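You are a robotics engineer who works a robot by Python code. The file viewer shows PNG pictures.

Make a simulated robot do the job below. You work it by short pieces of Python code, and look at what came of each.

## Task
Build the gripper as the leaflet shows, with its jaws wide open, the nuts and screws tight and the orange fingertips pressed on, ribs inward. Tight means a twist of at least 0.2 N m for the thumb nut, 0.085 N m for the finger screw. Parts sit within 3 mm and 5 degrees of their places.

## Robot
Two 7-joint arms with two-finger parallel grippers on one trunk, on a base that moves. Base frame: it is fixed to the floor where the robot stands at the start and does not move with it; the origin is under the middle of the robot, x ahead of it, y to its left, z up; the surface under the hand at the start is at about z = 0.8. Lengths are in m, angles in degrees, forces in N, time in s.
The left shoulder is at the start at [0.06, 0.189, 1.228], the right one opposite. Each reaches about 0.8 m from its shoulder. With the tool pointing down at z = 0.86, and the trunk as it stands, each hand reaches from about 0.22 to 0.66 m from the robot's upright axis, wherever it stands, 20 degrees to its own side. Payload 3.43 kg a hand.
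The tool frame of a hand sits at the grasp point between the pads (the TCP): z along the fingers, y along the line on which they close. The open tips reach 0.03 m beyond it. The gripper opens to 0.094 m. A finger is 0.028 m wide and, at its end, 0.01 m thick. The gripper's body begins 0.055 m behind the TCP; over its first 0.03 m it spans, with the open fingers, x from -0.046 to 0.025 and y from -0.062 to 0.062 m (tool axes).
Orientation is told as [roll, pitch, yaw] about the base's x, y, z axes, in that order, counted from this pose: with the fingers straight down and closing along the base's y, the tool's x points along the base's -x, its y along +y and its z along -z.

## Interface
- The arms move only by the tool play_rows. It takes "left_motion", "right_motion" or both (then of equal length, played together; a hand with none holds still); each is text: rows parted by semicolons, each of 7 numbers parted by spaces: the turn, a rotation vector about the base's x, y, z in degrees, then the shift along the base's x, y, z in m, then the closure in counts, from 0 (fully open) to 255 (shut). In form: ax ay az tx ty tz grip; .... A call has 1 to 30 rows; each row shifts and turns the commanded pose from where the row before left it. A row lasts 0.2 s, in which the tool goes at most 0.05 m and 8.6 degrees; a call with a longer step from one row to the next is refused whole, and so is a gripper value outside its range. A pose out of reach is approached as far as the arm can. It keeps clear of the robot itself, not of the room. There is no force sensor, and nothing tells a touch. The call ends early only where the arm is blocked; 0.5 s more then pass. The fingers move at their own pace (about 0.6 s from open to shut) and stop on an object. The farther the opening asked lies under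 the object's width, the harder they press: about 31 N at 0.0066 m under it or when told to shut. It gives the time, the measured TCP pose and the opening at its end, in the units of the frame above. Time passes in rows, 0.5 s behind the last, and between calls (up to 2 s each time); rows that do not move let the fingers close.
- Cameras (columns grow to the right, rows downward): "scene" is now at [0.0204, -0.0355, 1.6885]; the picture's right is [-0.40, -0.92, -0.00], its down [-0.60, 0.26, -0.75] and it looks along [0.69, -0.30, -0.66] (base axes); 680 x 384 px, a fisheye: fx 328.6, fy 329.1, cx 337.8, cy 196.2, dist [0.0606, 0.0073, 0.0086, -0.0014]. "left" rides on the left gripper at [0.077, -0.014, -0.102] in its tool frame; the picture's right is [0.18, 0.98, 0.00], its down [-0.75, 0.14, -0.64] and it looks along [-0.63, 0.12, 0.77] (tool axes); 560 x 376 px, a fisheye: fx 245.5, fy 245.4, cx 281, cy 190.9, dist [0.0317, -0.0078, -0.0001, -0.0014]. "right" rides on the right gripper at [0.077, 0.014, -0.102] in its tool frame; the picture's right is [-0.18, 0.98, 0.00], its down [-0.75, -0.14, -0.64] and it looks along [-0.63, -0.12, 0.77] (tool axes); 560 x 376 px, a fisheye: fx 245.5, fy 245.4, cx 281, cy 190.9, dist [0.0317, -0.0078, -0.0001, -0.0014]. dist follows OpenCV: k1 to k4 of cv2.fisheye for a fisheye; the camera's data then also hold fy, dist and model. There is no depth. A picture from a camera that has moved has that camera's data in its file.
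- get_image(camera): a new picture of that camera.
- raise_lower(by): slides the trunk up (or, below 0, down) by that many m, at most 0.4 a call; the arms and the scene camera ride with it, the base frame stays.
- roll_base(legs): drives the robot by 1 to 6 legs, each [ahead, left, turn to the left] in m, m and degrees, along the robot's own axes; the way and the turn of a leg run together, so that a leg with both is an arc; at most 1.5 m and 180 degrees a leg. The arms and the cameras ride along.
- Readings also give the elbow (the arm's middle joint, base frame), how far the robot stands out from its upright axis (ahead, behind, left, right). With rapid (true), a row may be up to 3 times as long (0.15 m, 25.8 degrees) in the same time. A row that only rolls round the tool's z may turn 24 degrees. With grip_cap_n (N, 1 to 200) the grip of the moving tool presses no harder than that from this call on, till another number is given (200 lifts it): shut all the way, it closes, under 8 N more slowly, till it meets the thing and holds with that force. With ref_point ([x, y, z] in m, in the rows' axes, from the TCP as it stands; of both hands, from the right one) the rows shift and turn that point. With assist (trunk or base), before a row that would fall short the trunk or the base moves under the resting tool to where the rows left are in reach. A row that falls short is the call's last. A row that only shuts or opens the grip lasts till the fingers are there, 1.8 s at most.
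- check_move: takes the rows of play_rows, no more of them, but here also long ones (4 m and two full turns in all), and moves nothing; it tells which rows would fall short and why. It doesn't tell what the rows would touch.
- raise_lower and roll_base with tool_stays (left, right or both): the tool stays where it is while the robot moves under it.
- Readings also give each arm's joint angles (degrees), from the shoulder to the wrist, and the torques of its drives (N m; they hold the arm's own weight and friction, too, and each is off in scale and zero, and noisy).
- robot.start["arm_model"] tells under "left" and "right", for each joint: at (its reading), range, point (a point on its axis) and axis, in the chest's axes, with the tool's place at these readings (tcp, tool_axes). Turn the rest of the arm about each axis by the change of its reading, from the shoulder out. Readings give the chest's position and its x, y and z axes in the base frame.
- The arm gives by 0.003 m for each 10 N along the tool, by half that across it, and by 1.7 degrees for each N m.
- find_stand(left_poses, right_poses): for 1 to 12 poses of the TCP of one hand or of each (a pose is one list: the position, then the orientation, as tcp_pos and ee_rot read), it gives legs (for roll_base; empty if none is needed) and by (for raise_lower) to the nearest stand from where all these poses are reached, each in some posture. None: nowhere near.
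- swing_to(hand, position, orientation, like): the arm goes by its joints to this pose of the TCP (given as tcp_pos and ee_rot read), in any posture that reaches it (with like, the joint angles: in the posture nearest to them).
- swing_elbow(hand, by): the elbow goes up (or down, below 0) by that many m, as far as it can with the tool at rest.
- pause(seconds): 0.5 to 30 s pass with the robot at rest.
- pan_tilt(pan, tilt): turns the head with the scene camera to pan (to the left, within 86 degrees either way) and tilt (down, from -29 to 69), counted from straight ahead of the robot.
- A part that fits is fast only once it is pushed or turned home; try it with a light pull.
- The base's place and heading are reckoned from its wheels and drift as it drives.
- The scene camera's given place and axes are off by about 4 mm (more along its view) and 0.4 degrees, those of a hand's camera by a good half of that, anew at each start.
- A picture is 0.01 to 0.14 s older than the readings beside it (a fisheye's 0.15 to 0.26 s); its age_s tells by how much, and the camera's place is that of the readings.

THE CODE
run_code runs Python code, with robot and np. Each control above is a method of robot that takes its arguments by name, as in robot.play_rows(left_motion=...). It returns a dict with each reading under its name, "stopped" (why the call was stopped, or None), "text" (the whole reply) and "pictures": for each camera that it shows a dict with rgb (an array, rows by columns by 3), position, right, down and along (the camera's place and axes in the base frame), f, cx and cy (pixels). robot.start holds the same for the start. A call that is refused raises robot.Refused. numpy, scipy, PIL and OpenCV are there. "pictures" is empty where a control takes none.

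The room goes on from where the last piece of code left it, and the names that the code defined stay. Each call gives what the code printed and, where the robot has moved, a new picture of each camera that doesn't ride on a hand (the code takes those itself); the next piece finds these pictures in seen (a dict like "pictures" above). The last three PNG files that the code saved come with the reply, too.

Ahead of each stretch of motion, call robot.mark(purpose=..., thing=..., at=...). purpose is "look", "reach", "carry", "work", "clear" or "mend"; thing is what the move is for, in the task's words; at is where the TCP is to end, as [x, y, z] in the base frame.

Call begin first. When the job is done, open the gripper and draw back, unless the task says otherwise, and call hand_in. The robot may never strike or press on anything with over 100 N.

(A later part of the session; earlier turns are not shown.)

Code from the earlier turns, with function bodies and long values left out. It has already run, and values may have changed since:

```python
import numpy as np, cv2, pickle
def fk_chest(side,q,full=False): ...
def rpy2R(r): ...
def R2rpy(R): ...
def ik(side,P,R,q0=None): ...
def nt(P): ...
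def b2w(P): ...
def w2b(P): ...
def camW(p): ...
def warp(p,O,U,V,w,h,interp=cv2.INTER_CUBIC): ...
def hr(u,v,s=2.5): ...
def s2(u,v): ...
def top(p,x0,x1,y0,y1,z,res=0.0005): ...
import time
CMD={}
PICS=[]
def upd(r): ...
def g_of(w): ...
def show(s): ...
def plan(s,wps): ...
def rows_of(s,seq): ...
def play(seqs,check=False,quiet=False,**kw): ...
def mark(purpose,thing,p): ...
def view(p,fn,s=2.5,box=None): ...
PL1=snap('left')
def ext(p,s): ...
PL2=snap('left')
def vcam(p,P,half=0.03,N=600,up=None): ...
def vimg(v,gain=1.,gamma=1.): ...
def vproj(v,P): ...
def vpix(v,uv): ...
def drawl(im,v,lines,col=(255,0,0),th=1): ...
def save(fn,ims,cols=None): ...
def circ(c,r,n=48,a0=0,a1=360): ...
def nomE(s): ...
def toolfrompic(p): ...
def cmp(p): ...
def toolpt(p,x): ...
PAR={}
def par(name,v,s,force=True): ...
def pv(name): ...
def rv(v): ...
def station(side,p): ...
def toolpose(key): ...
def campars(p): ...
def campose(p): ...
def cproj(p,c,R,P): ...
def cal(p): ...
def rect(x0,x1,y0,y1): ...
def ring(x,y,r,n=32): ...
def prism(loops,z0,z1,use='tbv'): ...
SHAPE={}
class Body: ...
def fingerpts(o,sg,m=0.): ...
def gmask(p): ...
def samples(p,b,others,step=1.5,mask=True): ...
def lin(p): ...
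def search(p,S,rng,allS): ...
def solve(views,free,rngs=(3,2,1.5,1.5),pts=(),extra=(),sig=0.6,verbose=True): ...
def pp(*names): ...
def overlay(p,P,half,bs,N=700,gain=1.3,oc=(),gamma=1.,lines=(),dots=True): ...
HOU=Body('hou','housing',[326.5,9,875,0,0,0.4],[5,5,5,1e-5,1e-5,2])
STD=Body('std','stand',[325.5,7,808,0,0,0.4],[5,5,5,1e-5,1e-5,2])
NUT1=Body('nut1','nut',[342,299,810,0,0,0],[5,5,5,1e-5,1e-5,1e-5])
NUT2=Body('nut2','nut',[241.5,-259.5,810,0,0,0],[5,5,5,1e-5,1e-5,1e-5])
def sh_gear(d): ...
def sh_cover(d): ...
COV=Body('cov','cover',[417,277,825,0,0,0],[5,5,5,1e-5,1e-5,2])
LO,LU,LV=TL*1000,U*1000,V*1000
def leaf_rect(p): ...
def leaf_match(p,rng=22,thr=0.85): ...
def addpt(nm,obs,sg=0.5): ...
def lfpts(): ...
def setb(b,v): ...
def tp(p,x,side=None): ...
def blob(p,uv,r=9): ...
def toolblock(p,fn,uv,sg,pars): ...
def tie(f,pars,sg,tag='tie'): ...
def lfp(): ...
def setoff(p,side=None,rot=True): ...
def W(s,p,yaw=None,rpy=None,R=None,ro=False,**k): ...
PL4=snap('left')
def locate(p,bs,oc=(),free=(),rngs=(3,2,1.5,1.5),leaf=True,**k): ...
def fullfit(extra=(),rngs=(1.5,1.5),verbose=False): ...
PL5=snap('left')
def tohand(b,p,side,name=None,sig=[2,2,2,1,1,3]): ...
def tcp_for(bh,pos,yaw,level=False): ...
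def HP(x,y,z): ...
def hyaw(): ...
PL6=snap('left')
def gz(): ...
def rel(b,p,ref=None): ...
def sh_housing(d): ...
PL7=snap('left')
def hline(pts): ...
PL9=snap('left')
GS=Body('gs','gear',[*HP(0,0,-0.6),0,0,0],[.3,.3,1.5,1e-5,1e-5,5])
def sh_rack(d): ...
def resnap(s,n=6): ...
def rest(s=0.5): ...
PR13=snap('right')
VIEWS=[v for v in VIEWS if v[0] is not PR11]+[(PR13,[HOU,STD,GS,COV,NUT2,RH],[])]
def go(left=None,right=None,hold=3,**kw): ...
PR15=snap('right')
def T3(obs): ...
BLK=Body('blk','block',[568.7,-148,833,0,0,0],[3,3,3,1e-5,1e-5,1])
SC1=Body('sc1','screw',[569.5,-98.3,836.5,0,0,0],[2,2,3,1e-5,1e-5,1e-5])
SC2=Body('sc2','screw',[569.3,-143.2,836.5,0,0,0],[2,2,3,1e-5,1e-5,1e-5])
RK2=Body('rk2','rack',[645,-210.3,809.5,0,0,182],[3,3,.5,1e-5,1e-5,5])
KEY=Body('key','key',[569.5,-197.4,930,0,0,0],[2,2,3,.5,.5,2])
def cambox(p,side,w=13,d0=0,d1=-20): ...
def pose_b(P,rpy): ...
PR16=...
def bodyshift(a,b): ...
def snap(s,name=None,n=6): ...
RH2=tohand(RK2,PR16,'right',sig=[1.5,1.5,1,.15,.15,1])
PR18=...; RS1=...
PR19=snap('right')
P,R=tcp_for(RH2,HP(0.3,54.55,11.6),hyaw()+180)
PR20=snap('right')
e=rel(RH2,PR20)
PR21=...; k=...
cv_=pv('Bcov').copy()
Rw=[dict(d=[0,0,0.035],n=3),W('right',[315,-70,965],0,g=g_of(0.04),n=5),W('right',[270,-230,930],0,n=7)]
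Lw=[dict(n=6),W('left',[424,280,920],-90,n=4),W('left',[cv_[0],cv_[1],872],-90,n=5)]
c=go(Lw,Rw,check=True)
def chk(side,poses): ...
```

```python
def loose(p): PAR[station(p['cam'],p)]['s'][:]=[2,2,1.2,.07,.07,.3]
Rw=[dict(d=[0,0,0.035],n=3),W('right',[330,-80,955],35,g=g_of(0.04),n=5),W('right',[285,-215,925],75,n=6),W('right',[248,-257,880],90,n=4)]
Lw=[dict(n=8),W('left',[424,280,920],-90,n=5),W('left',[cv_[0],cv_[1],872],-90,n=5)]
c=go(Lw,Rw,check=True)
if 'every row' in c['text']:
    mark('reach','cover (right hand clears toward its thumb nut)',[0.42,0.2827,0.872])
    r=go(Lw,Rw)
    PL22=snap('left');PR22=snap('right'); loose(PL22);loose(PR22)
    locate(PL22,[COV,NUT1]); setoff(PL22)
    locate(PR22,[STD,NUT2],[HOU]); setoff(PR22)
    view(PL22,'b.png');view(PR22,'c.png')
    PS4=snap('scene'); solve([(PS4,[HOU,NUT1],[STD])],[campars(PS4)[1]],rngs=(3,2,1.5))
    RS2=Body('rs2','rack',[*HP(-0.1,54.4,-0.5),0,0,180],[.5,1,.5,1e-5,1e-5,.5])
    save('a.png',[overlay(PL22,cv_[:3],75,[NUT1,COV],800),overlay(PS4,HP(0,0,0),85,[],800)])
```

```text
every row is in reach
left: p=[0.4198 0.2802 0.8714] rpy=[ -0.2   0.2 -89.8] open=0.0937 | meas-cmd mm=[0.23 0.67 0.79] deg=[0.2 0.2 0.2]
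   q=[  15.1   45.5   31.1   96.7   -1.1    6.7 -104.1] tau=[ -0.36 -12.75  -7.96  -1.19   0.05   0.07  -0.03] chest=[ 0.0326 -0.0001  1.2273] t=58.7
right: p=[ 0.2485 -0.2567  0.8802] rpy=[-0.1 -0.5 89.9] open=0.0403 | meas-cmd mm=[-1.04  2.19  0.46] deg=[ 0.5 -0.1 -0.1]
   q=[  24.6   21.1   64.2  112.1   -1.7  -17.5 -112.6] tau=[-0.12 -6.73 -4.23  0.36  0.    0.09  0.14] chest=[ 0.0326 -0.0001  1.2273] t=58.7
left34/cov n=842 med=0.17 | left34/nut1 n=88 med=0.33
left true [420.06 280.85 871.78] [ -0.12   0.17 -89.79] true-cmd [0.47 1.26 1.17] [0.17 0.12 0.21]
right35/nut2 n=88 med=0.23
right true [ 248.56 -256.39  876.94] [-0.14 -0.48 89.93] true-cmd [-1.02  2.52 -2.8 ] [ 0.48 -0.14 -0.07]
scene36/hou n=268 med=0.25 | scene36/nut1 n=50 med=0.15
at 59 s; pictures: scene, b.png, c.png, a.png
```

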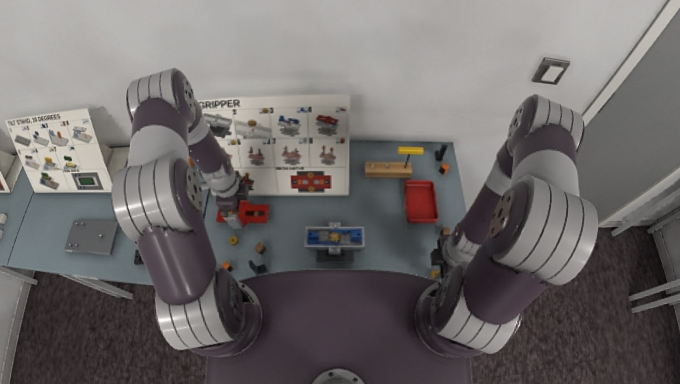

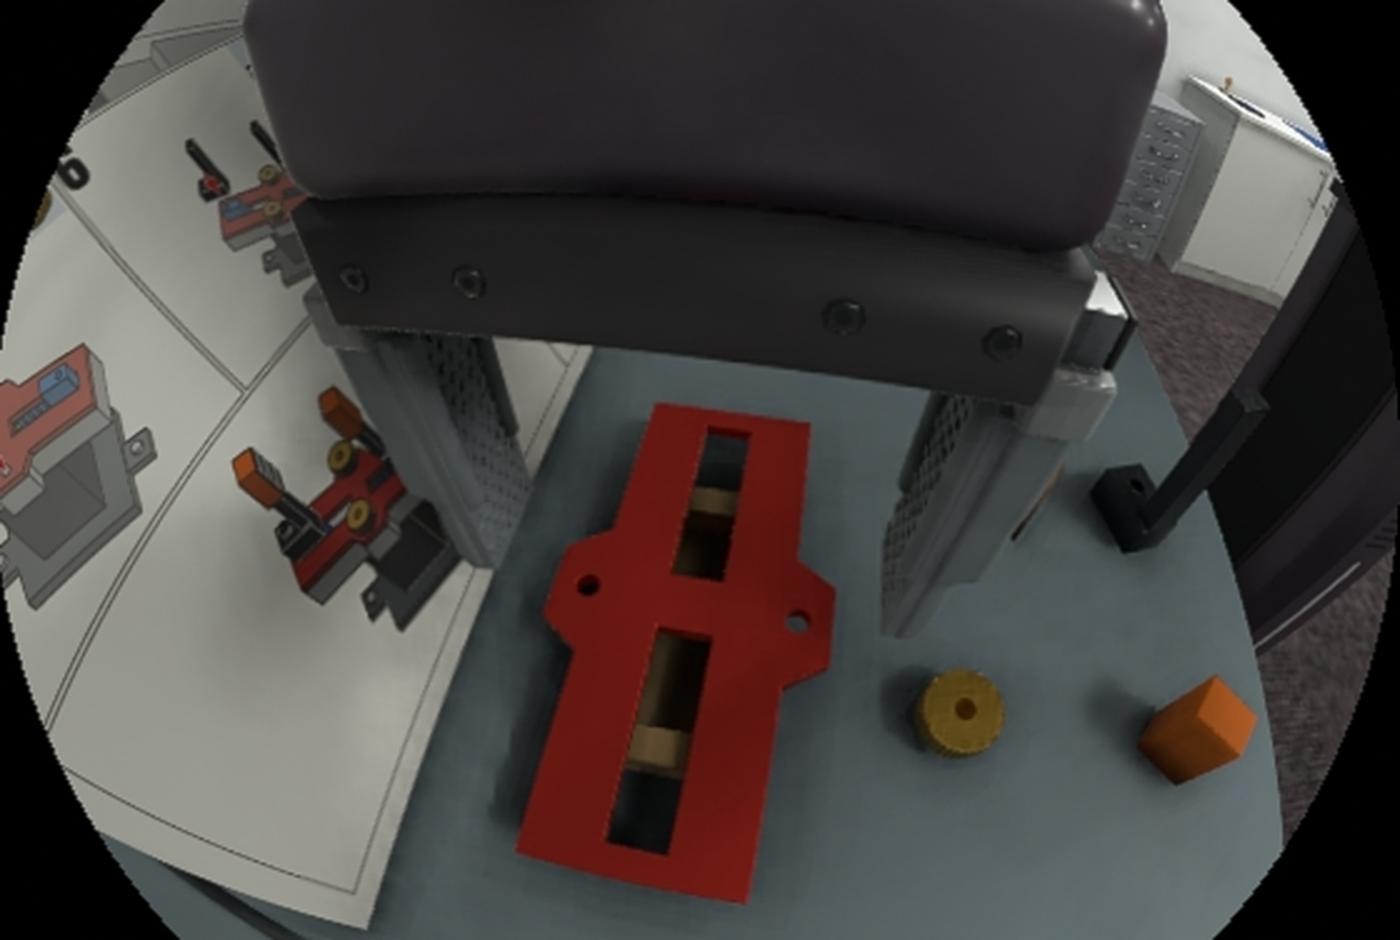

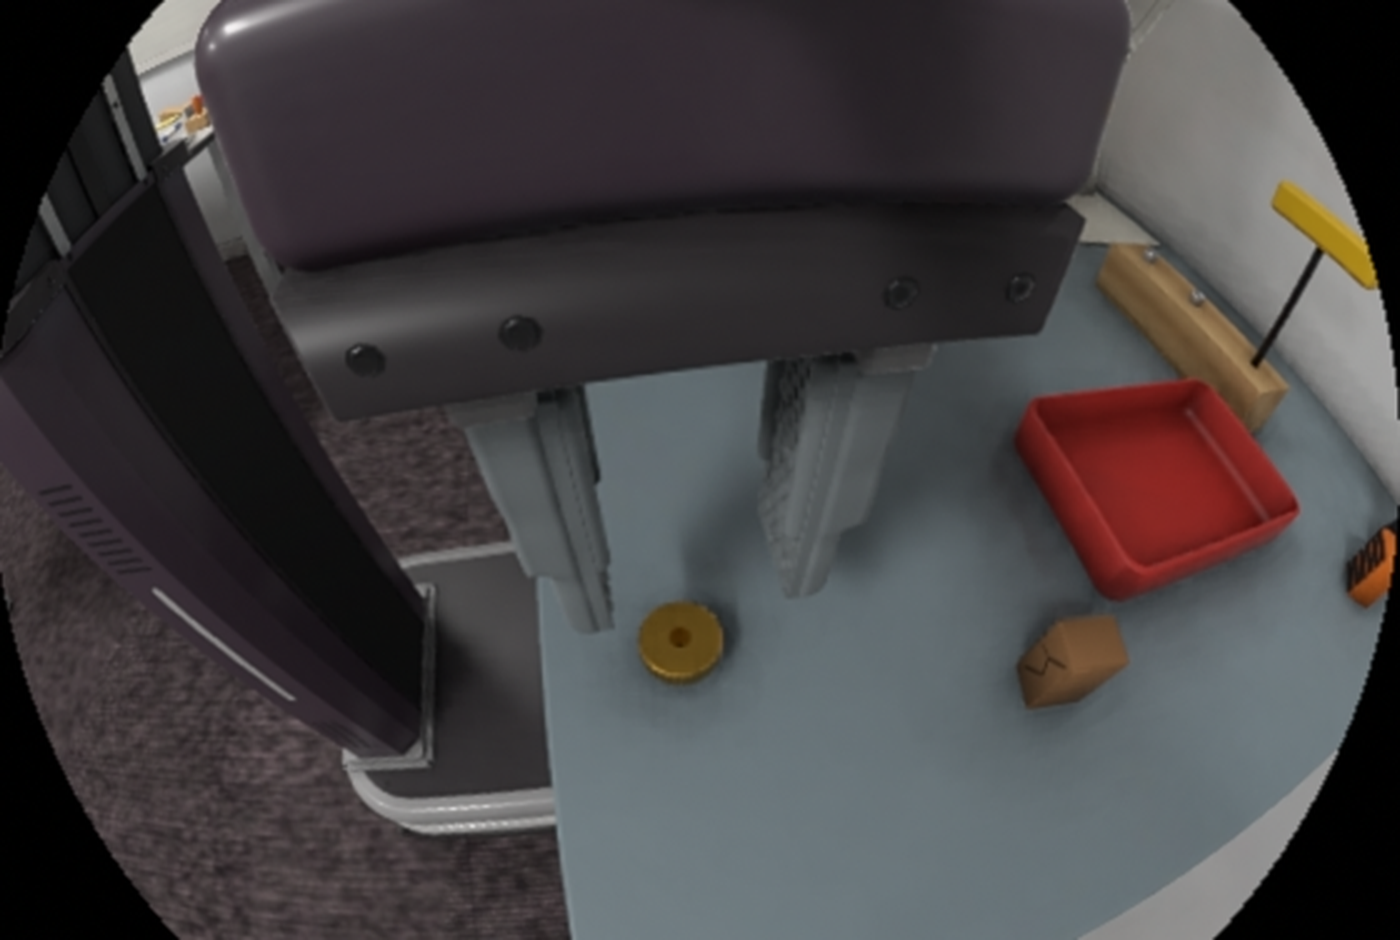

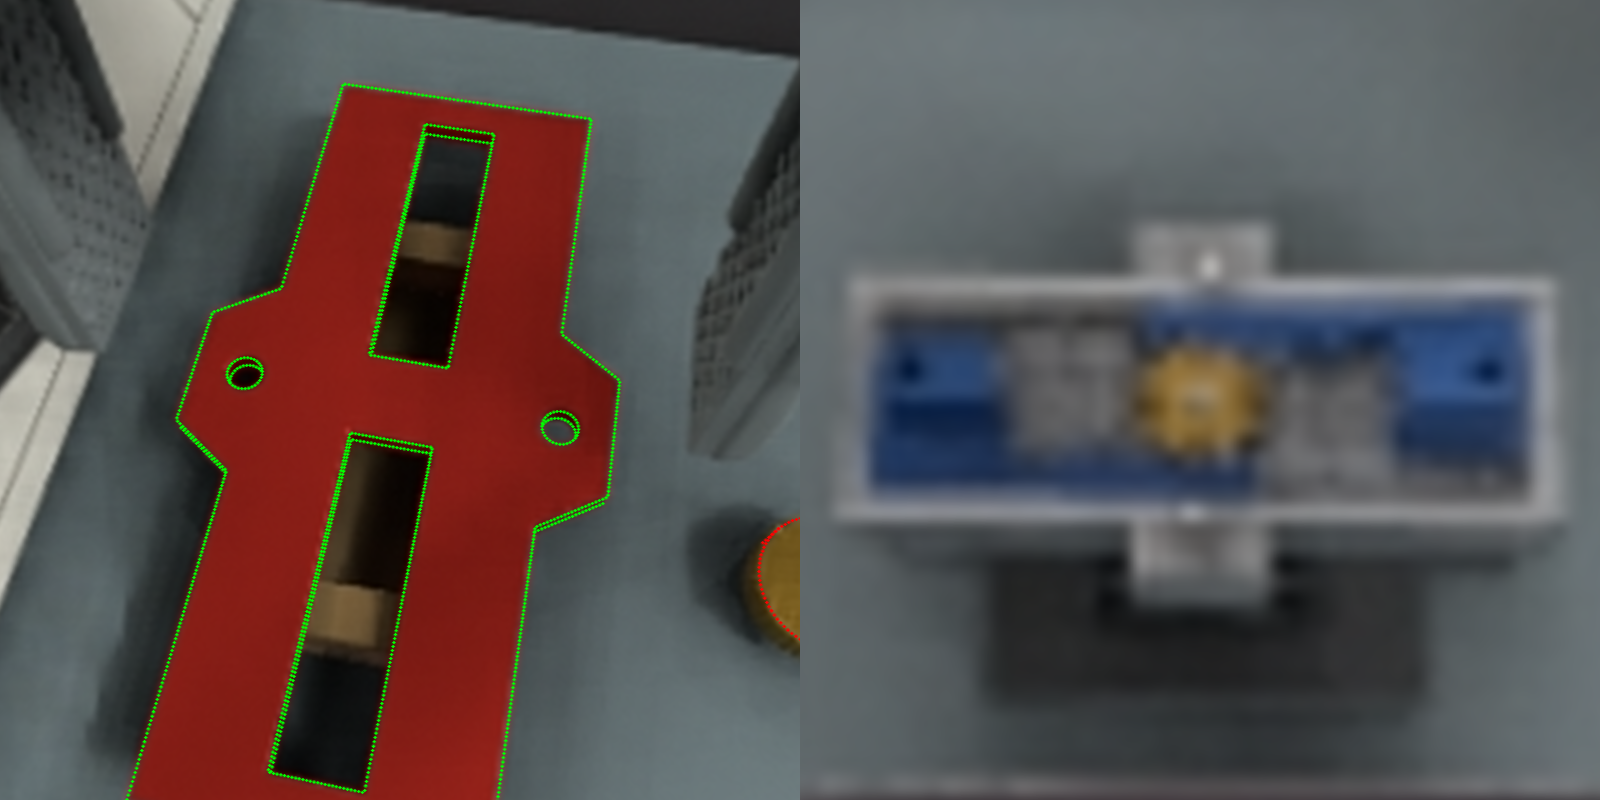

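```python
PAR['Dcover']['s'][-1]=1.0; PAR['Dcover']['v'][-1]=PAR['Dcover']['m'][-1]=4.0
PAR['Bcov']['v'][2]+=0.4
solve([(PL22,[COV],[]),(PL5,[COV],[]),(PL4,[COV],[]),(PL6,[COV],[]),(PR19,[COV],[]),(PL9,[COV],[])],['Dcover','Bcov',station('left',PL22)],rngs=(1,1,1)); pp('Dcover','Bcov'); setoff(PL22)
ims=[overlay(PL22,cv_[:3]+[0,-8,0],15,[],520,gain=2.2),overlay(PL5,cv_[:3]+[-28,-70,0],20,[],520,gain=2),overlay(PL5,cv_[:3]+[-28,-70,0],20,[NUT2,COV],520,gain=2),
 overlay(PL5,pv('Bnut1')[:3]-[0,0,5],20,[],520,gain=1.6),overlay(PL22,pv('Bnut1')[:3]-[0,0,5],20,[NUT1],520,gain=1.6),overlay(PR22,pv('Bnut2')[:3]-[0,0,5],20,[NUT2],520,gain=1.4)]
save('a.png',ims,3)
```

```text
left34/cov n=839 med=0.13 | left13/cov n=225 med=0.14 | left12/cov n=254 med=0.13 | left14/cov n=403 med=0.11 | right31/cov n=444 med=0.13 | left18/cov n=627 med=0.14
Dcover [27.98 76.   39.98 20.02 11.89 30.08  3.44  7.75  8.31 67.74  4.26] +- [0.03 0.06 0.06 0.15 0.15 0.11 0.08 0.03 0.08 0.07 0.07]
Bcov [419.96 282.63 818.7    0.     0.    -0.06] +- [0.04 0.04 0.05 0.   0.   0.04]
left true [420.08 280.89 871.67] [ -0.14   0.13 -89.8 ] true-cmd [0.49 1.3  1.06] [0.12 0.14 0.2 ]
at 59 s; pictures: a.png
```

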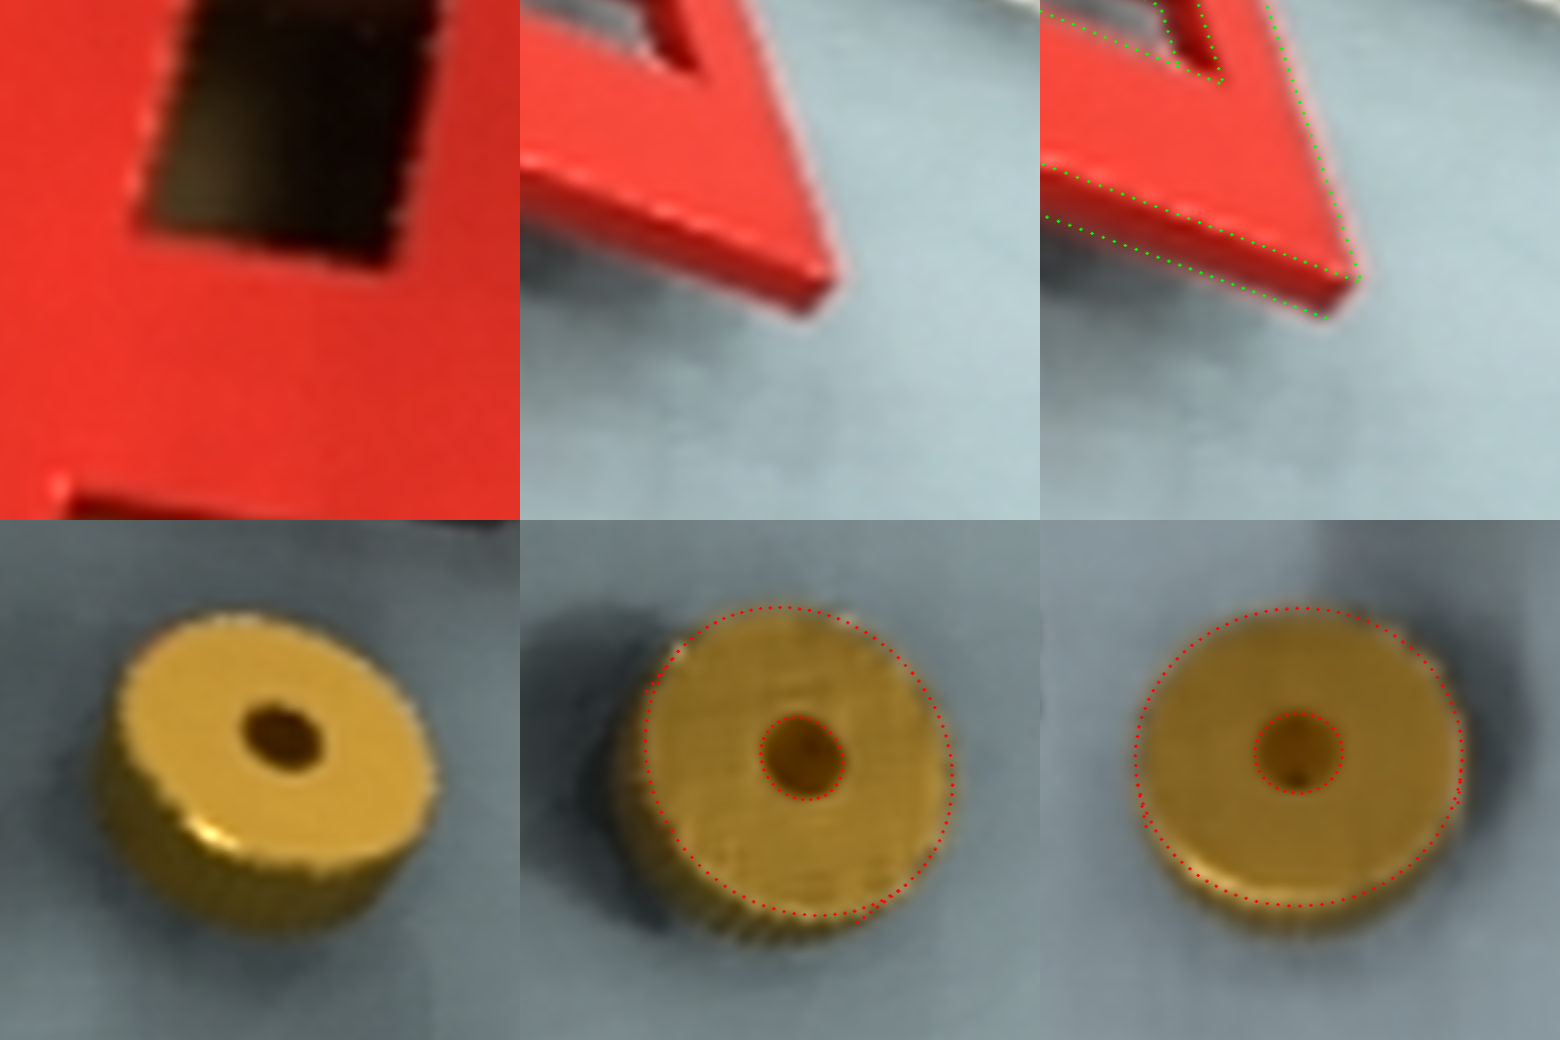

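```python
cv_=pv('Bcov').copy()
P=np.array([cv_[0],cv_[1],844.2])
mark('reach','cover',P/1000)
r=go([W('left',P,-90+cv_[5],ro=True,g=g_of(0.09),n=3),dict(n=1),dict(g=255,n=1)],hold=1,grip_cap_n=22)
PL23=snap('left'); loose(PL23)
locate(PL23,[COV,NUT1]); setoff(PL23)
CH=tohand(COV,PL23,'left',sig=[1,1,1,.5,.5,1]); pp('BcovH')
solve([(PL23,[CH],[])],['BcovH']); pp('BcovH')
view(PL23,'b.png')
```

```text
left: p=[0.4187 0.2803 0.8452] rpy=[  0.1   0.1 -90.3] open=0.0797 | meas-cmd mm=[-0.79 -1.06  2.06] deg=[ 0.22  0.04 -0.04]
   q=[  15.4   50.2   31.8   93.3   -0.8    4.5 -105.2] tau=[ -0.35 -13.28  -7.7   -1.15  -0.03   0.14   0.01] chest=[0.0327 0.     1.2273] t=60.7
left37/cov n=830 med=0.16 | left37/nut1 n=92 med=0.98
left true [420.23 282.59 844.13] [ -0.04   0.12 -90.18] true-cmd [0.76 1.26 0.99] [0.25 0.18 0.08]
BcovH [  0.01  -0.25 -25.43   0.04  -0.12  90.12] +- [1.  1.  1.  0.5 0.5 1. ]
left37/covH n=830 med=0.15
BcovH [ -0.    -0.27 -25.32  -0.15  -0.05  90.11] +- [0.02 0.03 0.08 0.16 0.13 0.03]
at 61 s; pictures: scene, b.png
```

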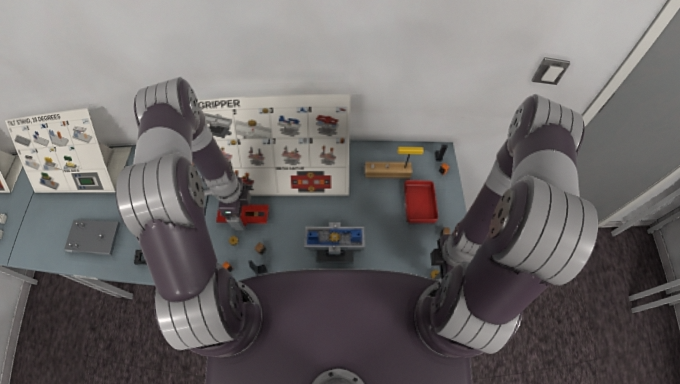

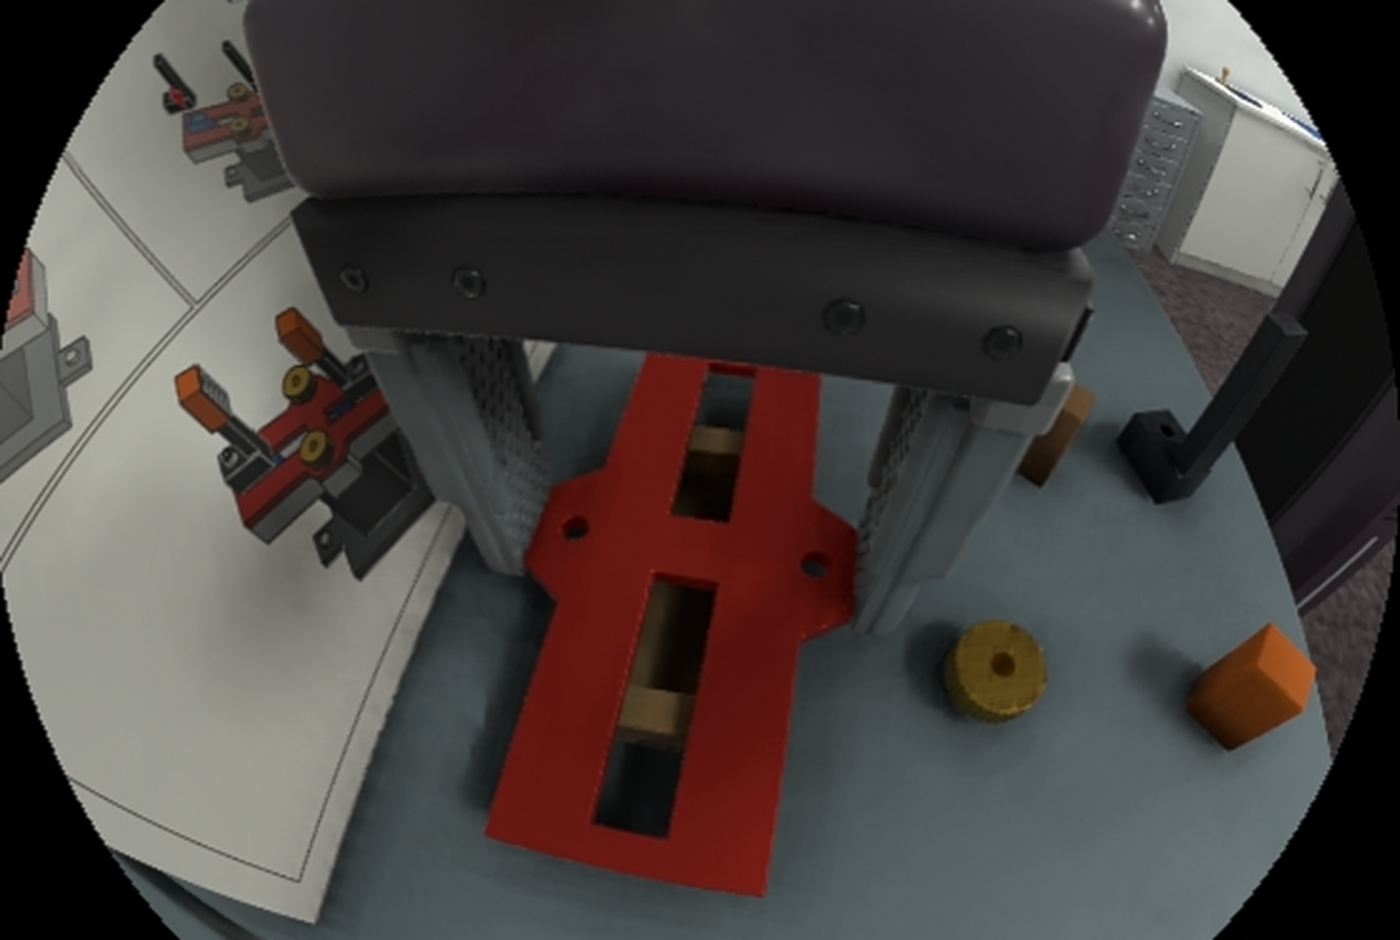

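```python
P,R=tcp_for(CH,HP(0,0,26),hyaw()); print(P,R2rpy(R))
wp=[W('left',[418,280,885],-90,n=3),W('left',[395,205,940],-90,n=4),W('left',P+[6,30,16],R=R,n=6),W('left',P,R=R,n=3)]
c=go(wp,check=True)
if 'every row' in c['text']:
    mark('carry','cover onto the housing',P/1000)
    r=go(wp)
    PL24=snap('left'); loose(PL24)
    solve([(PL24,[CH],[])],['BcovH']); pp('BcovH')
    locate(PL24,[HOU,STD,RS1,RS2],[CH,GS]); setoff(PL24); print('cover rel',rel(CH,PL24))
    view(PL24,'b.png'); save('a.png',[overlay(PL24,HP(0,15,10),75,[HOU,CH,RS1,RS2,STD],1200,gain=1.6)])
```

```text
[330.224   12.3798 927.2042] [  0.       0.     -90.1579]
every row is in reach
left: p=[0.3289 0.0125 0.9286] rpy=[  0.    0.1 -89.8] open=0.0797 | meas-cmd mm=[-0.59  1.4   2.39] deg=[0.1  0.   0.36]
   q=[-36.8  30.   35.4 109.6  -1.3   5.  -52.1] tau=[ -0.29 -11.21  -7.76  -0.98  -0.01   0.12  -0.01] chest=[ 0.0317 -0.0014  1.2269] t=65.2
left38/covH n=830 med=0.18
BcovH [  0.01  -0.21 -25.34  -0.34  -0.05  90.12] +- [0.03 0.03 0.08 0.17 0.13 0.03]
left38/hou n=115 med=0.33 | left38/std n=31 med=0.59 | left38/rs1 n=122 med=0.40 | left38/rs2 n=87 med=0.34 | left38/pts n=8 med=0.15
left true [329.54  12.72 928.09] [ -0.16   0.1  -90.  ] true-cmd [0.07 1.6  1.88] [0.1  0.16 0.15]
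cover rel [-0.6944  0.3681 26.8648  0.0516  0.5057  0.1661]
at 65 s; pictures: scene, b.png, a.png
```

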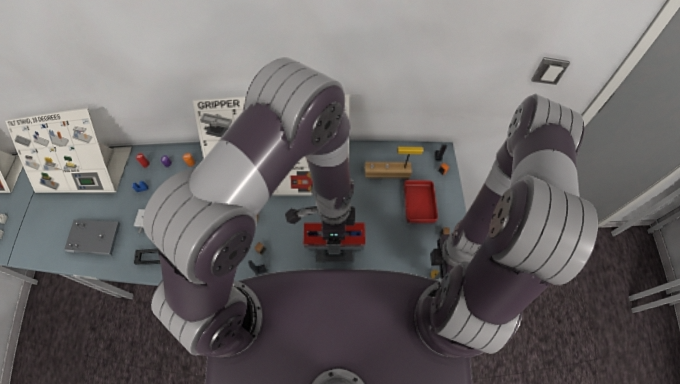

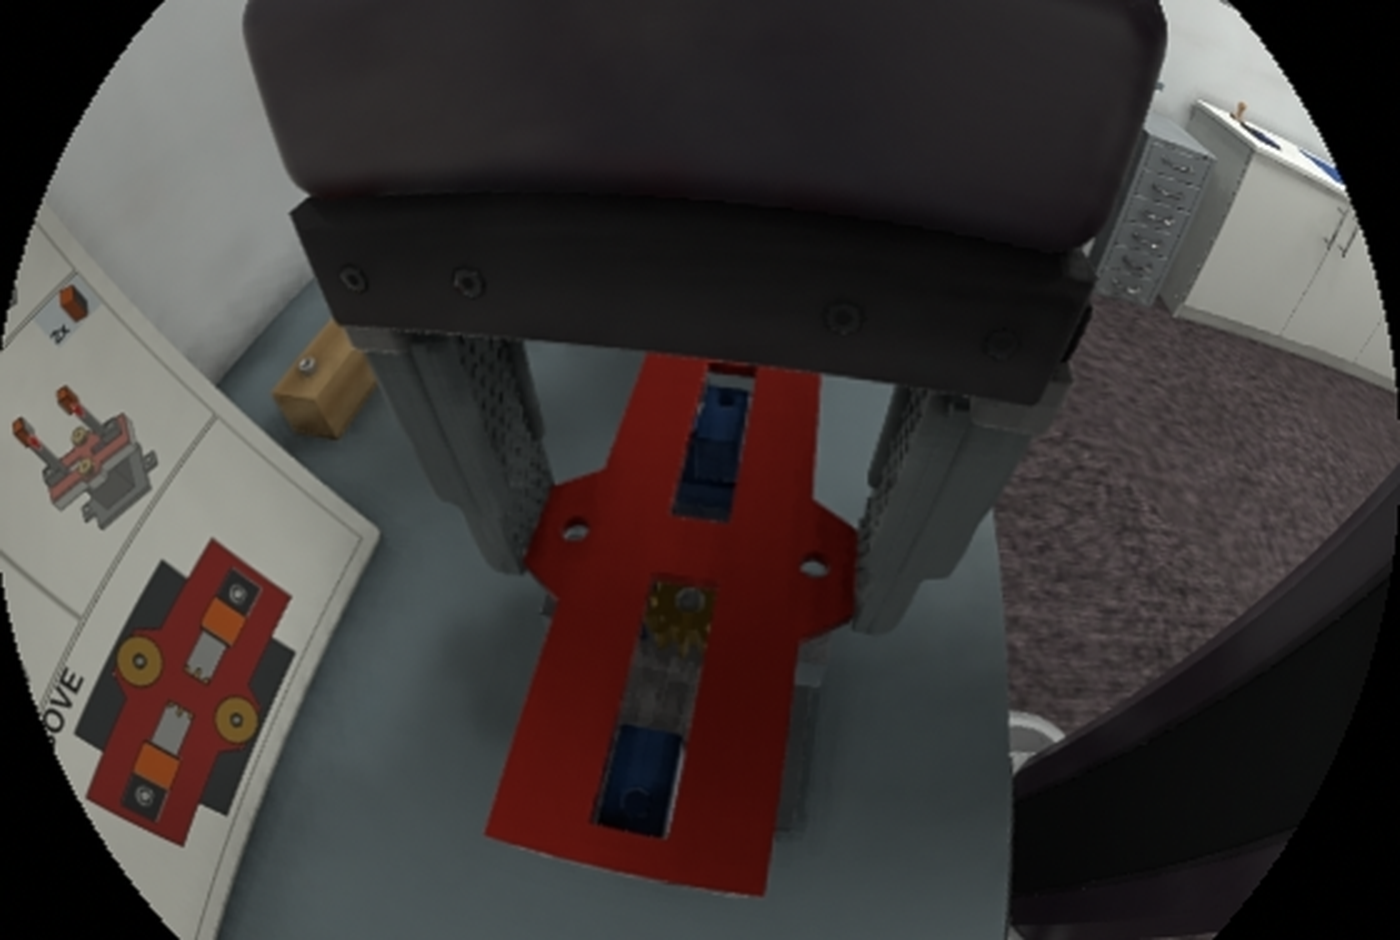

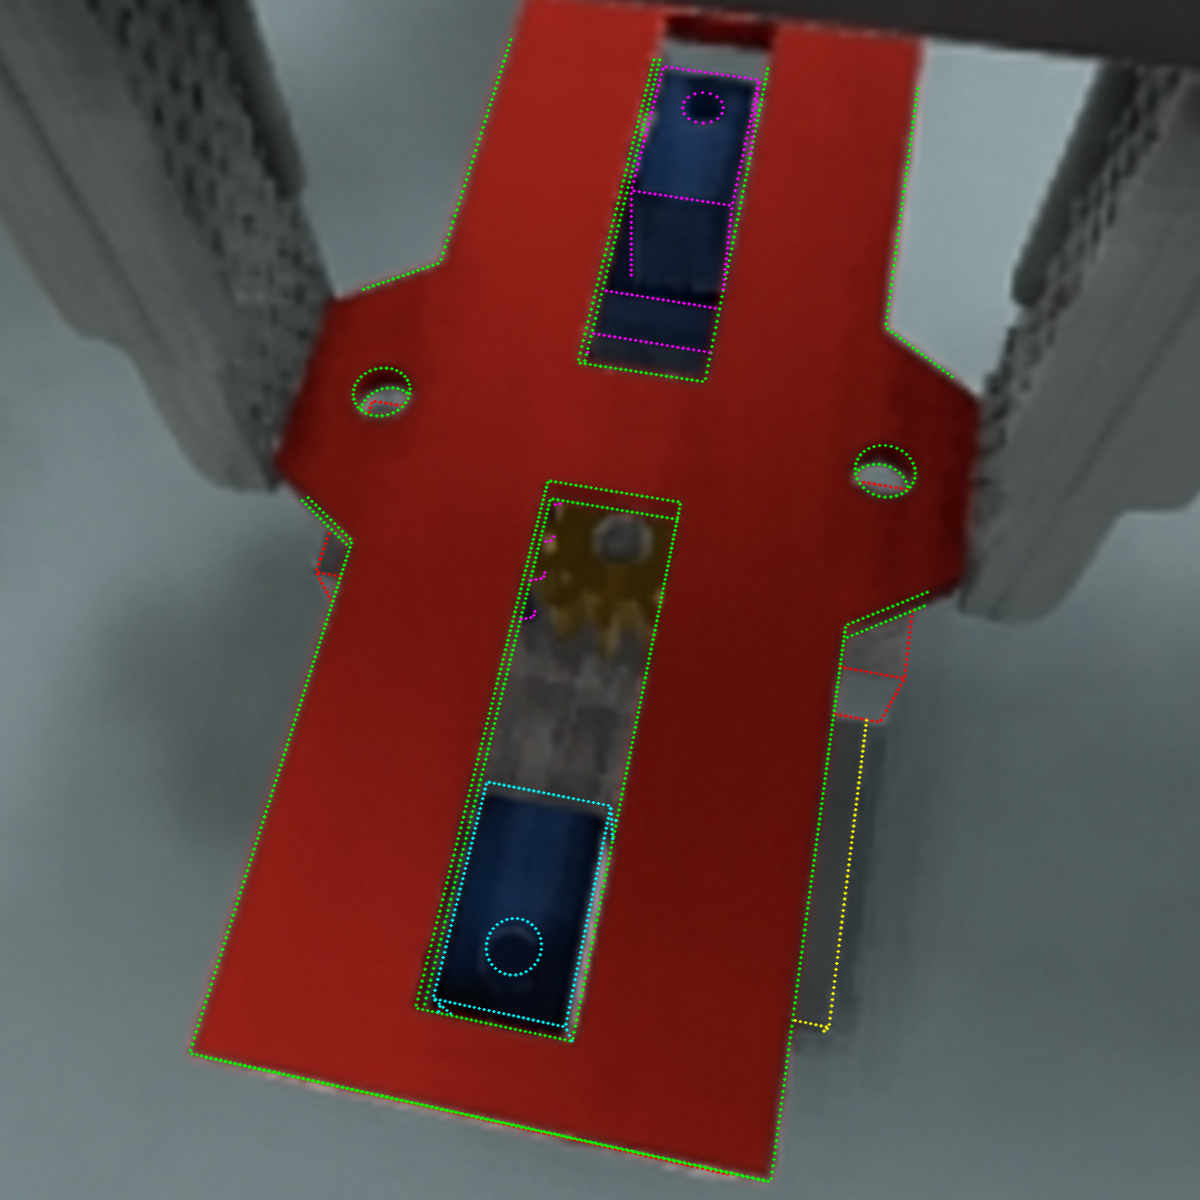

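```python
# better nut model: top with chamfer, bottom edge visible
SHAPE['nut']=lambda d:[prism([ring(0,0,d[0]),ring(0,0,d[1],16)[::-1]],-d[2],0,'tbv')]
par('Dnut',[12,3.2,11],[1,1,2]); 
for p in (PL22,PL23,PR16,PR18,PR19,PR20,PR21,PR13,PL7,PL24): leaf_match(p,rng=10)
par('Lplane',[0,0,0],[20,20,20]); Ln=np.cross(LU,LV); Ln/=np.linalg.norm(Ln)
def planeblk(nm):
    def f():
        d=pv('P'+nm)-LO-LU/2-LV/2; a=pv('Lplane'); return np.array([d@Ln-a[0]-a[1]*(d@LU)/(LU@LU)-a[2]*(d@LV)/(LV@LV)])
    return dict(f=f,pars=['P'+nm,'Lplane'],w=np.array([1/0.1**2]),c=1e3,tag=('x','plane'))
XP=[planeblk(n) for n in lfp()]
PAR['Brs1']['s'][:]=[.3,1,.2,1e-5,1e-5,.3]; PAR['Brs2']['s'][:]=[.3,1,.2,1e-5,1e-5,.3]
VIEWS+=[(PR15,[BLK,KEY,SC1,SC2,RK2],[]),(PR16,[BLK,RK2,SC1],[KEY]),(PR19,[HOU,COV,NUT1,NUT2,RS1],[RH2,GS]),(PR21,[HOU,COV,NUT1,NUT2,RS1],[RH2,GS]),(PL22,[COV,NUT1],[]),(PL23,[NUT1,CH],[]),(PR22,[NUT2,BLK,KEY],[]),(PL24,[CH,RS1,RS2,GS,BLK,SC1,HOU],[STD]),(PS4,[HOU,RS1,RS2,GS],[STD])]
VIEWS[0]=(PL1,[COV,BLK,KEY,SC1,SC2,RK2],[]);VIEWS[1]=(PL2,[COV,BLK,SC1,SC2,RK2],[KEY])
t0=time.time(); res=fullfit(XP,rngs=(2,1.5,1.2,1.2)); print(time.time()-t0)
pp('Eleft','Eright','Bhou','Dhousing','Dnut','Bnut1','Bnut2','Bblk','Bsc1','Bsc2','Bkey','BcovH',station('left',PL24))
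print('cover',rel(CH,PL24),'r1',rel(RS1,PL24),'r2',rel(RS2,PL24),'g',rel(GS,PL24)); setoff(PL24); setoff(PR22)
save('a.png',[overlay(PL24,HP(0,55,18),22,[RS2,CH],600,gain=3),overlay(PL24,HP(0,-55,18),22,[RS1,CH],600,gain=3),overlay(PL24,HP(0,0,0),22,[GS,CH],600,gain=3),overlay(PL24,HP(-35,10,0),22,[HOU,CH],600,gain=2.5)],2)
```

```text
12.413330316543579
Eleft [ 0.51 -1.82  1.05 -0.12 -0.08  0.09] +- [0.27 0.16 0.29 0.03 0.04 0.05]
Eright [-0.13 -1.24  0.33 -0.06 -0.4   0.12] +- [0.27 0.14 0.28 0.03 0.04 0.05]
Bhou [329.95  12.15 875.79   0.     0.    -0.04] +- [0.21 0.24 0.25 0.   0.   0.04]
Dhousing [27.83 75.88 22.44 70.21 11.6  17.58 39.74 13.91 29.68  2.06 10.42  3.91 -1.27] +- [0.03 0.08 0.03 0.08 2.   0.06 0.05 0.04 2.   0.7  3.   0.7  2.  ]
Dnut [12.41  3.3   8.27] +- [0.03 0.05 0.12]
Bnut1 [338.91 300.27 811.56   0.     0.     0.  ] +- [0.3  0.33 0.29 0.   0.   0.  ]
Bnut2 [ 244.82 -259.17  811.58    0.      0.      0.  ] +- [0.3  0.33 0.29 0.   0.   0.  ]
Bblk [ 570.07 -148.    831.46    0.      0.      0.02] +- [0.36 0.36 0.33 0.   0.   0.09]
Bsc1 [569.02 -98.08 836.41   0.     0.     0.  ] +- [0.41 0.5  0.58 0.   0.   0.  ]
Bsc2 [ 569.22 -143.43  836.54    0.      0.      0.  ] +- [0.64 0.58 0.96 0.   0.   0.  ]
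Bkey [ 569.41 -197.85  928.76   -0.05   -0.21   -0.03] +- [0.4  0.4  0.44 0.15 0.24 0.16]
BcovH [  0.17  -0.18 -25.54  -0.21  -0.05  90.1 ] +- [0.26 0.14 0.29 0.14 0.11 0.05]
Tl65.2 [ 0.8  -0.99 -0.5  -0.03  0.1  -0.15] +- [0.23 0.36 0.27 0.06 0.05 0.06]
cover [-0.7705  0.2486 26.6428  0.0867  0.2803  0.2096] r1 [  0.1735 -54.4915  -0.2528   0.       0.      -0.204 ] r2 [  -0.1812   55.5959   -0.3792    0.        0.     -179.8882] g [ 0.0663  0.2971 -0.8118  0.      0.      0.16  ]
left true [329.39  12.51 927.98] [ -0.07   0.14 -89.93] true-cmd [-0.07  1.39  1.77] [0.14 0.07 0.22]
right true [ 248.38 -257.71  879.48] [-0.15 -0.49 89.95] true-cmd [-1.19  1.19 -0.26] [ 0.49 -0.15 -0.05]
at 65 s; pictures: a.png
```

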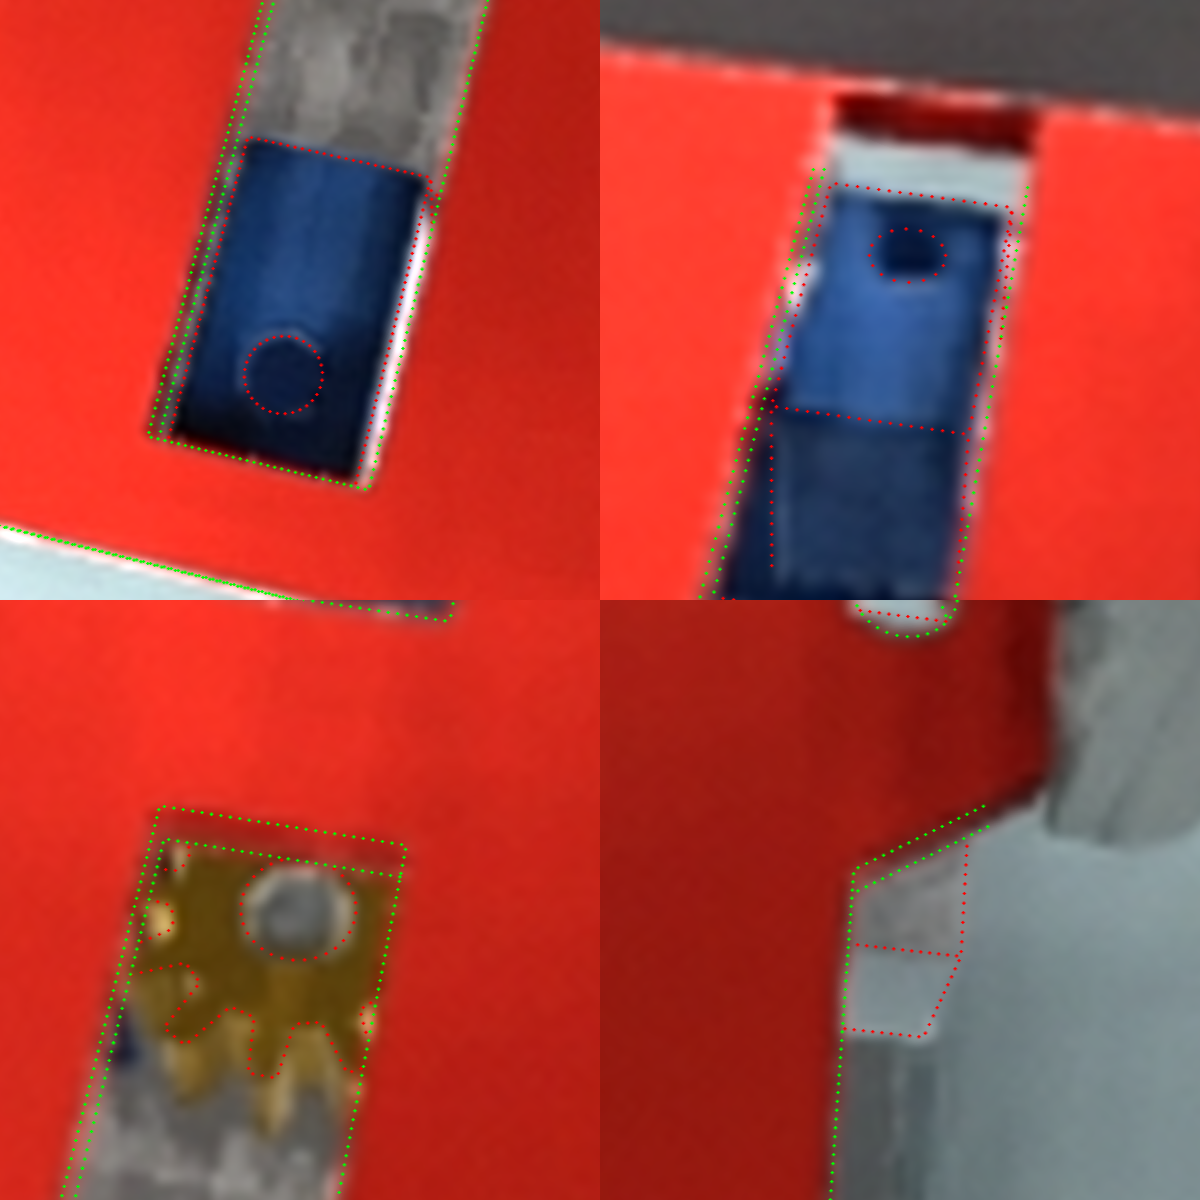

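```python
def loc_cover():
    p=snap('left'); loose(p); locate(p,[HOU,RS1,RS2,GS,BLK],[CH,STD],rngs=(2,1.5,1.2,1.2),verbose=False); setoff(p); e=rel(CH,p); print('cover rel',e); return p,e
P,R=tcp_for(CH,HP(0,0.2,23.2),hyaw())
mark('carry','cover onto the housing',P/1000)
r=go([W('left',P,R=R,ro=True,n=2)],quiet=True)
PL25,e=loc_cover()
if abs(e[0])<0.45 and abs(e[1]-.3)<0.6 and abs(e[5])<0.25:
    P,R=tcp_for(CH,HP(0,0.2,16.5),hyaw())
    r=go([W('left',P,n=3)])
    PL26,e=loc_cover()
p=PICS[-1]
save('a.png',[overlay(p,HP(0,55,18),22,[RS2,CH],500,gain=3),overlay(p,HP(0,-55,18),22,[RS1,CH],500,gain=3),overlay(p,HP(0,0,0),22,[GS,CH],500,gain=3),overlay(p,HP(-30,0,12),12,[CH],500,gain=2.5,lines=[circ(HP(-30,0,11),2)]),overlay(p,HP(30,0,12),12,[CH],500,gain=2.5,lines=[circ(HP(30,0,11),2)]),overlay(p,HP(0,10,12),80,[],500,gain=2)],3)
```

```text
left true [330.07  13.48 923.94] [ -0.12   0.23 -90.31] true-cmd [-0.13  2.35  1.18] [0.37 0.19 0.06]
cover rel [-0.111   1.2683 22.6091  0.1841  0.3225 -0.1621]
at 66 s; pictures: scene, a.png
```

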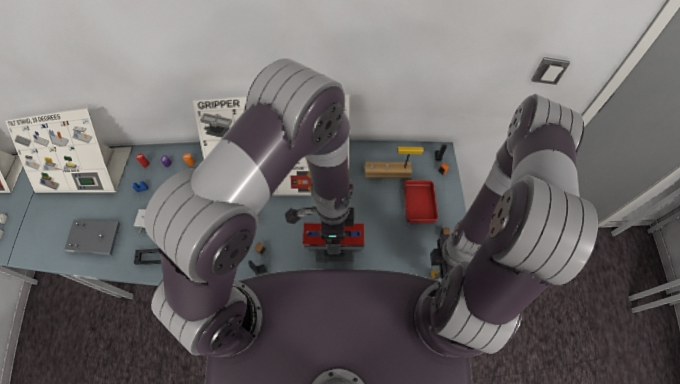

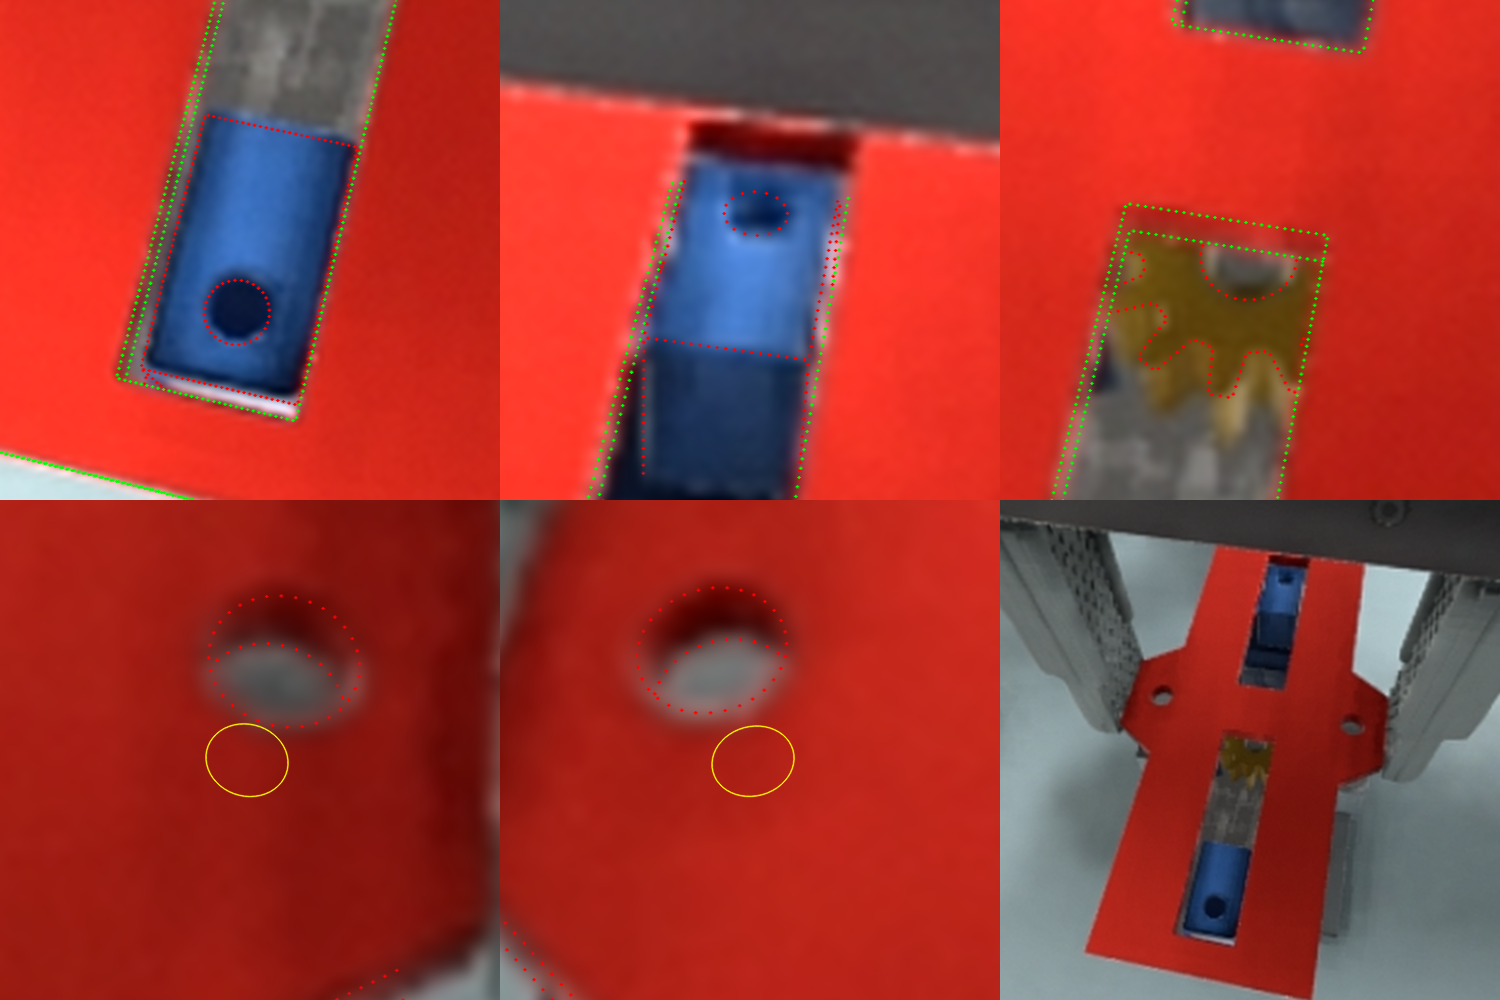

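```python
setb(RS2,[*HP(-0.15,55.0,-0.4),0,0,180])
r=go([dict(d=[0.0001,-0.0011,0],n=1),dict(n=1),dict(d=[0,0,-0.0062],n=3)])
PL26,e=loc_cover()
def covviews(p): save('a.png',[overlay(p,HP(0,55,18),22,[RS2,CH],500,gain=3),overlay(p,HP(0,-55,18),22,[RS1,CH],500,gain=3),overlay(p,HP(0,0,0),22,[GS,CH],500,gain=3),overlay(p,HP(-30,0,12),12,[CH],500,gain=2.5,lines=[circ(HP(-30,0,11),2)]),overlay(p,HP(30,0,12),12,[CH],500,gain=2.5,lines=[circ(HP(30,0,11),2)]),overlay(p,HP(0,10,12),80,[],500,gain=2)],3)
covviews(PL26)
C3=Body('c3','cover',pv('BcovH'),[1,1,1,2,2,1],hand='left'); solve([(PL26,[C3],[RS1,RS2])],['Bc3']); pp('BcovH','Bc3')
```

```text
left: p=[0.3299 0.0103 0.9185] rpy=[ -0.1   0.2 -90.3] open=0.0797 | meas-cmd mm=[-0.42  0.25  1.93] deg=[0.34 0.17 0.07]
   q=[-36.8  31.9  35.8 108.1  -1.7   4.3 -52.2] tau=[ -0.4  -11.25  -8.08  -1.03   0.04   0.13  -0.01] chest=[ 0.0317 -0.0014  1.2269] t=68.0
left true [329.8   12.22 918.22] [ -0.16   0.26 -90.34] true-cmd [-0.5   2.19  1.66] [0.39 0.23 0.02]
cover rel [-0.3977  0.0179 16.8907  0.2102  0.3623 -0.199 ]
left40/c3 n=771 med=0.17
BcovH [  0.17  -0.18 -25.54  -0.21  -0.05  90.1 ] +- [0.26 0.14 0.29 0.14 0.11 0.05]
Bc3 [  0.13  -0.14 -25.54  -0.36  -0.14  90.09] +- [0.03 0.03 0.08 0.19 0.14 0.03]
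at 68 s; pictures: scene, a.png
```

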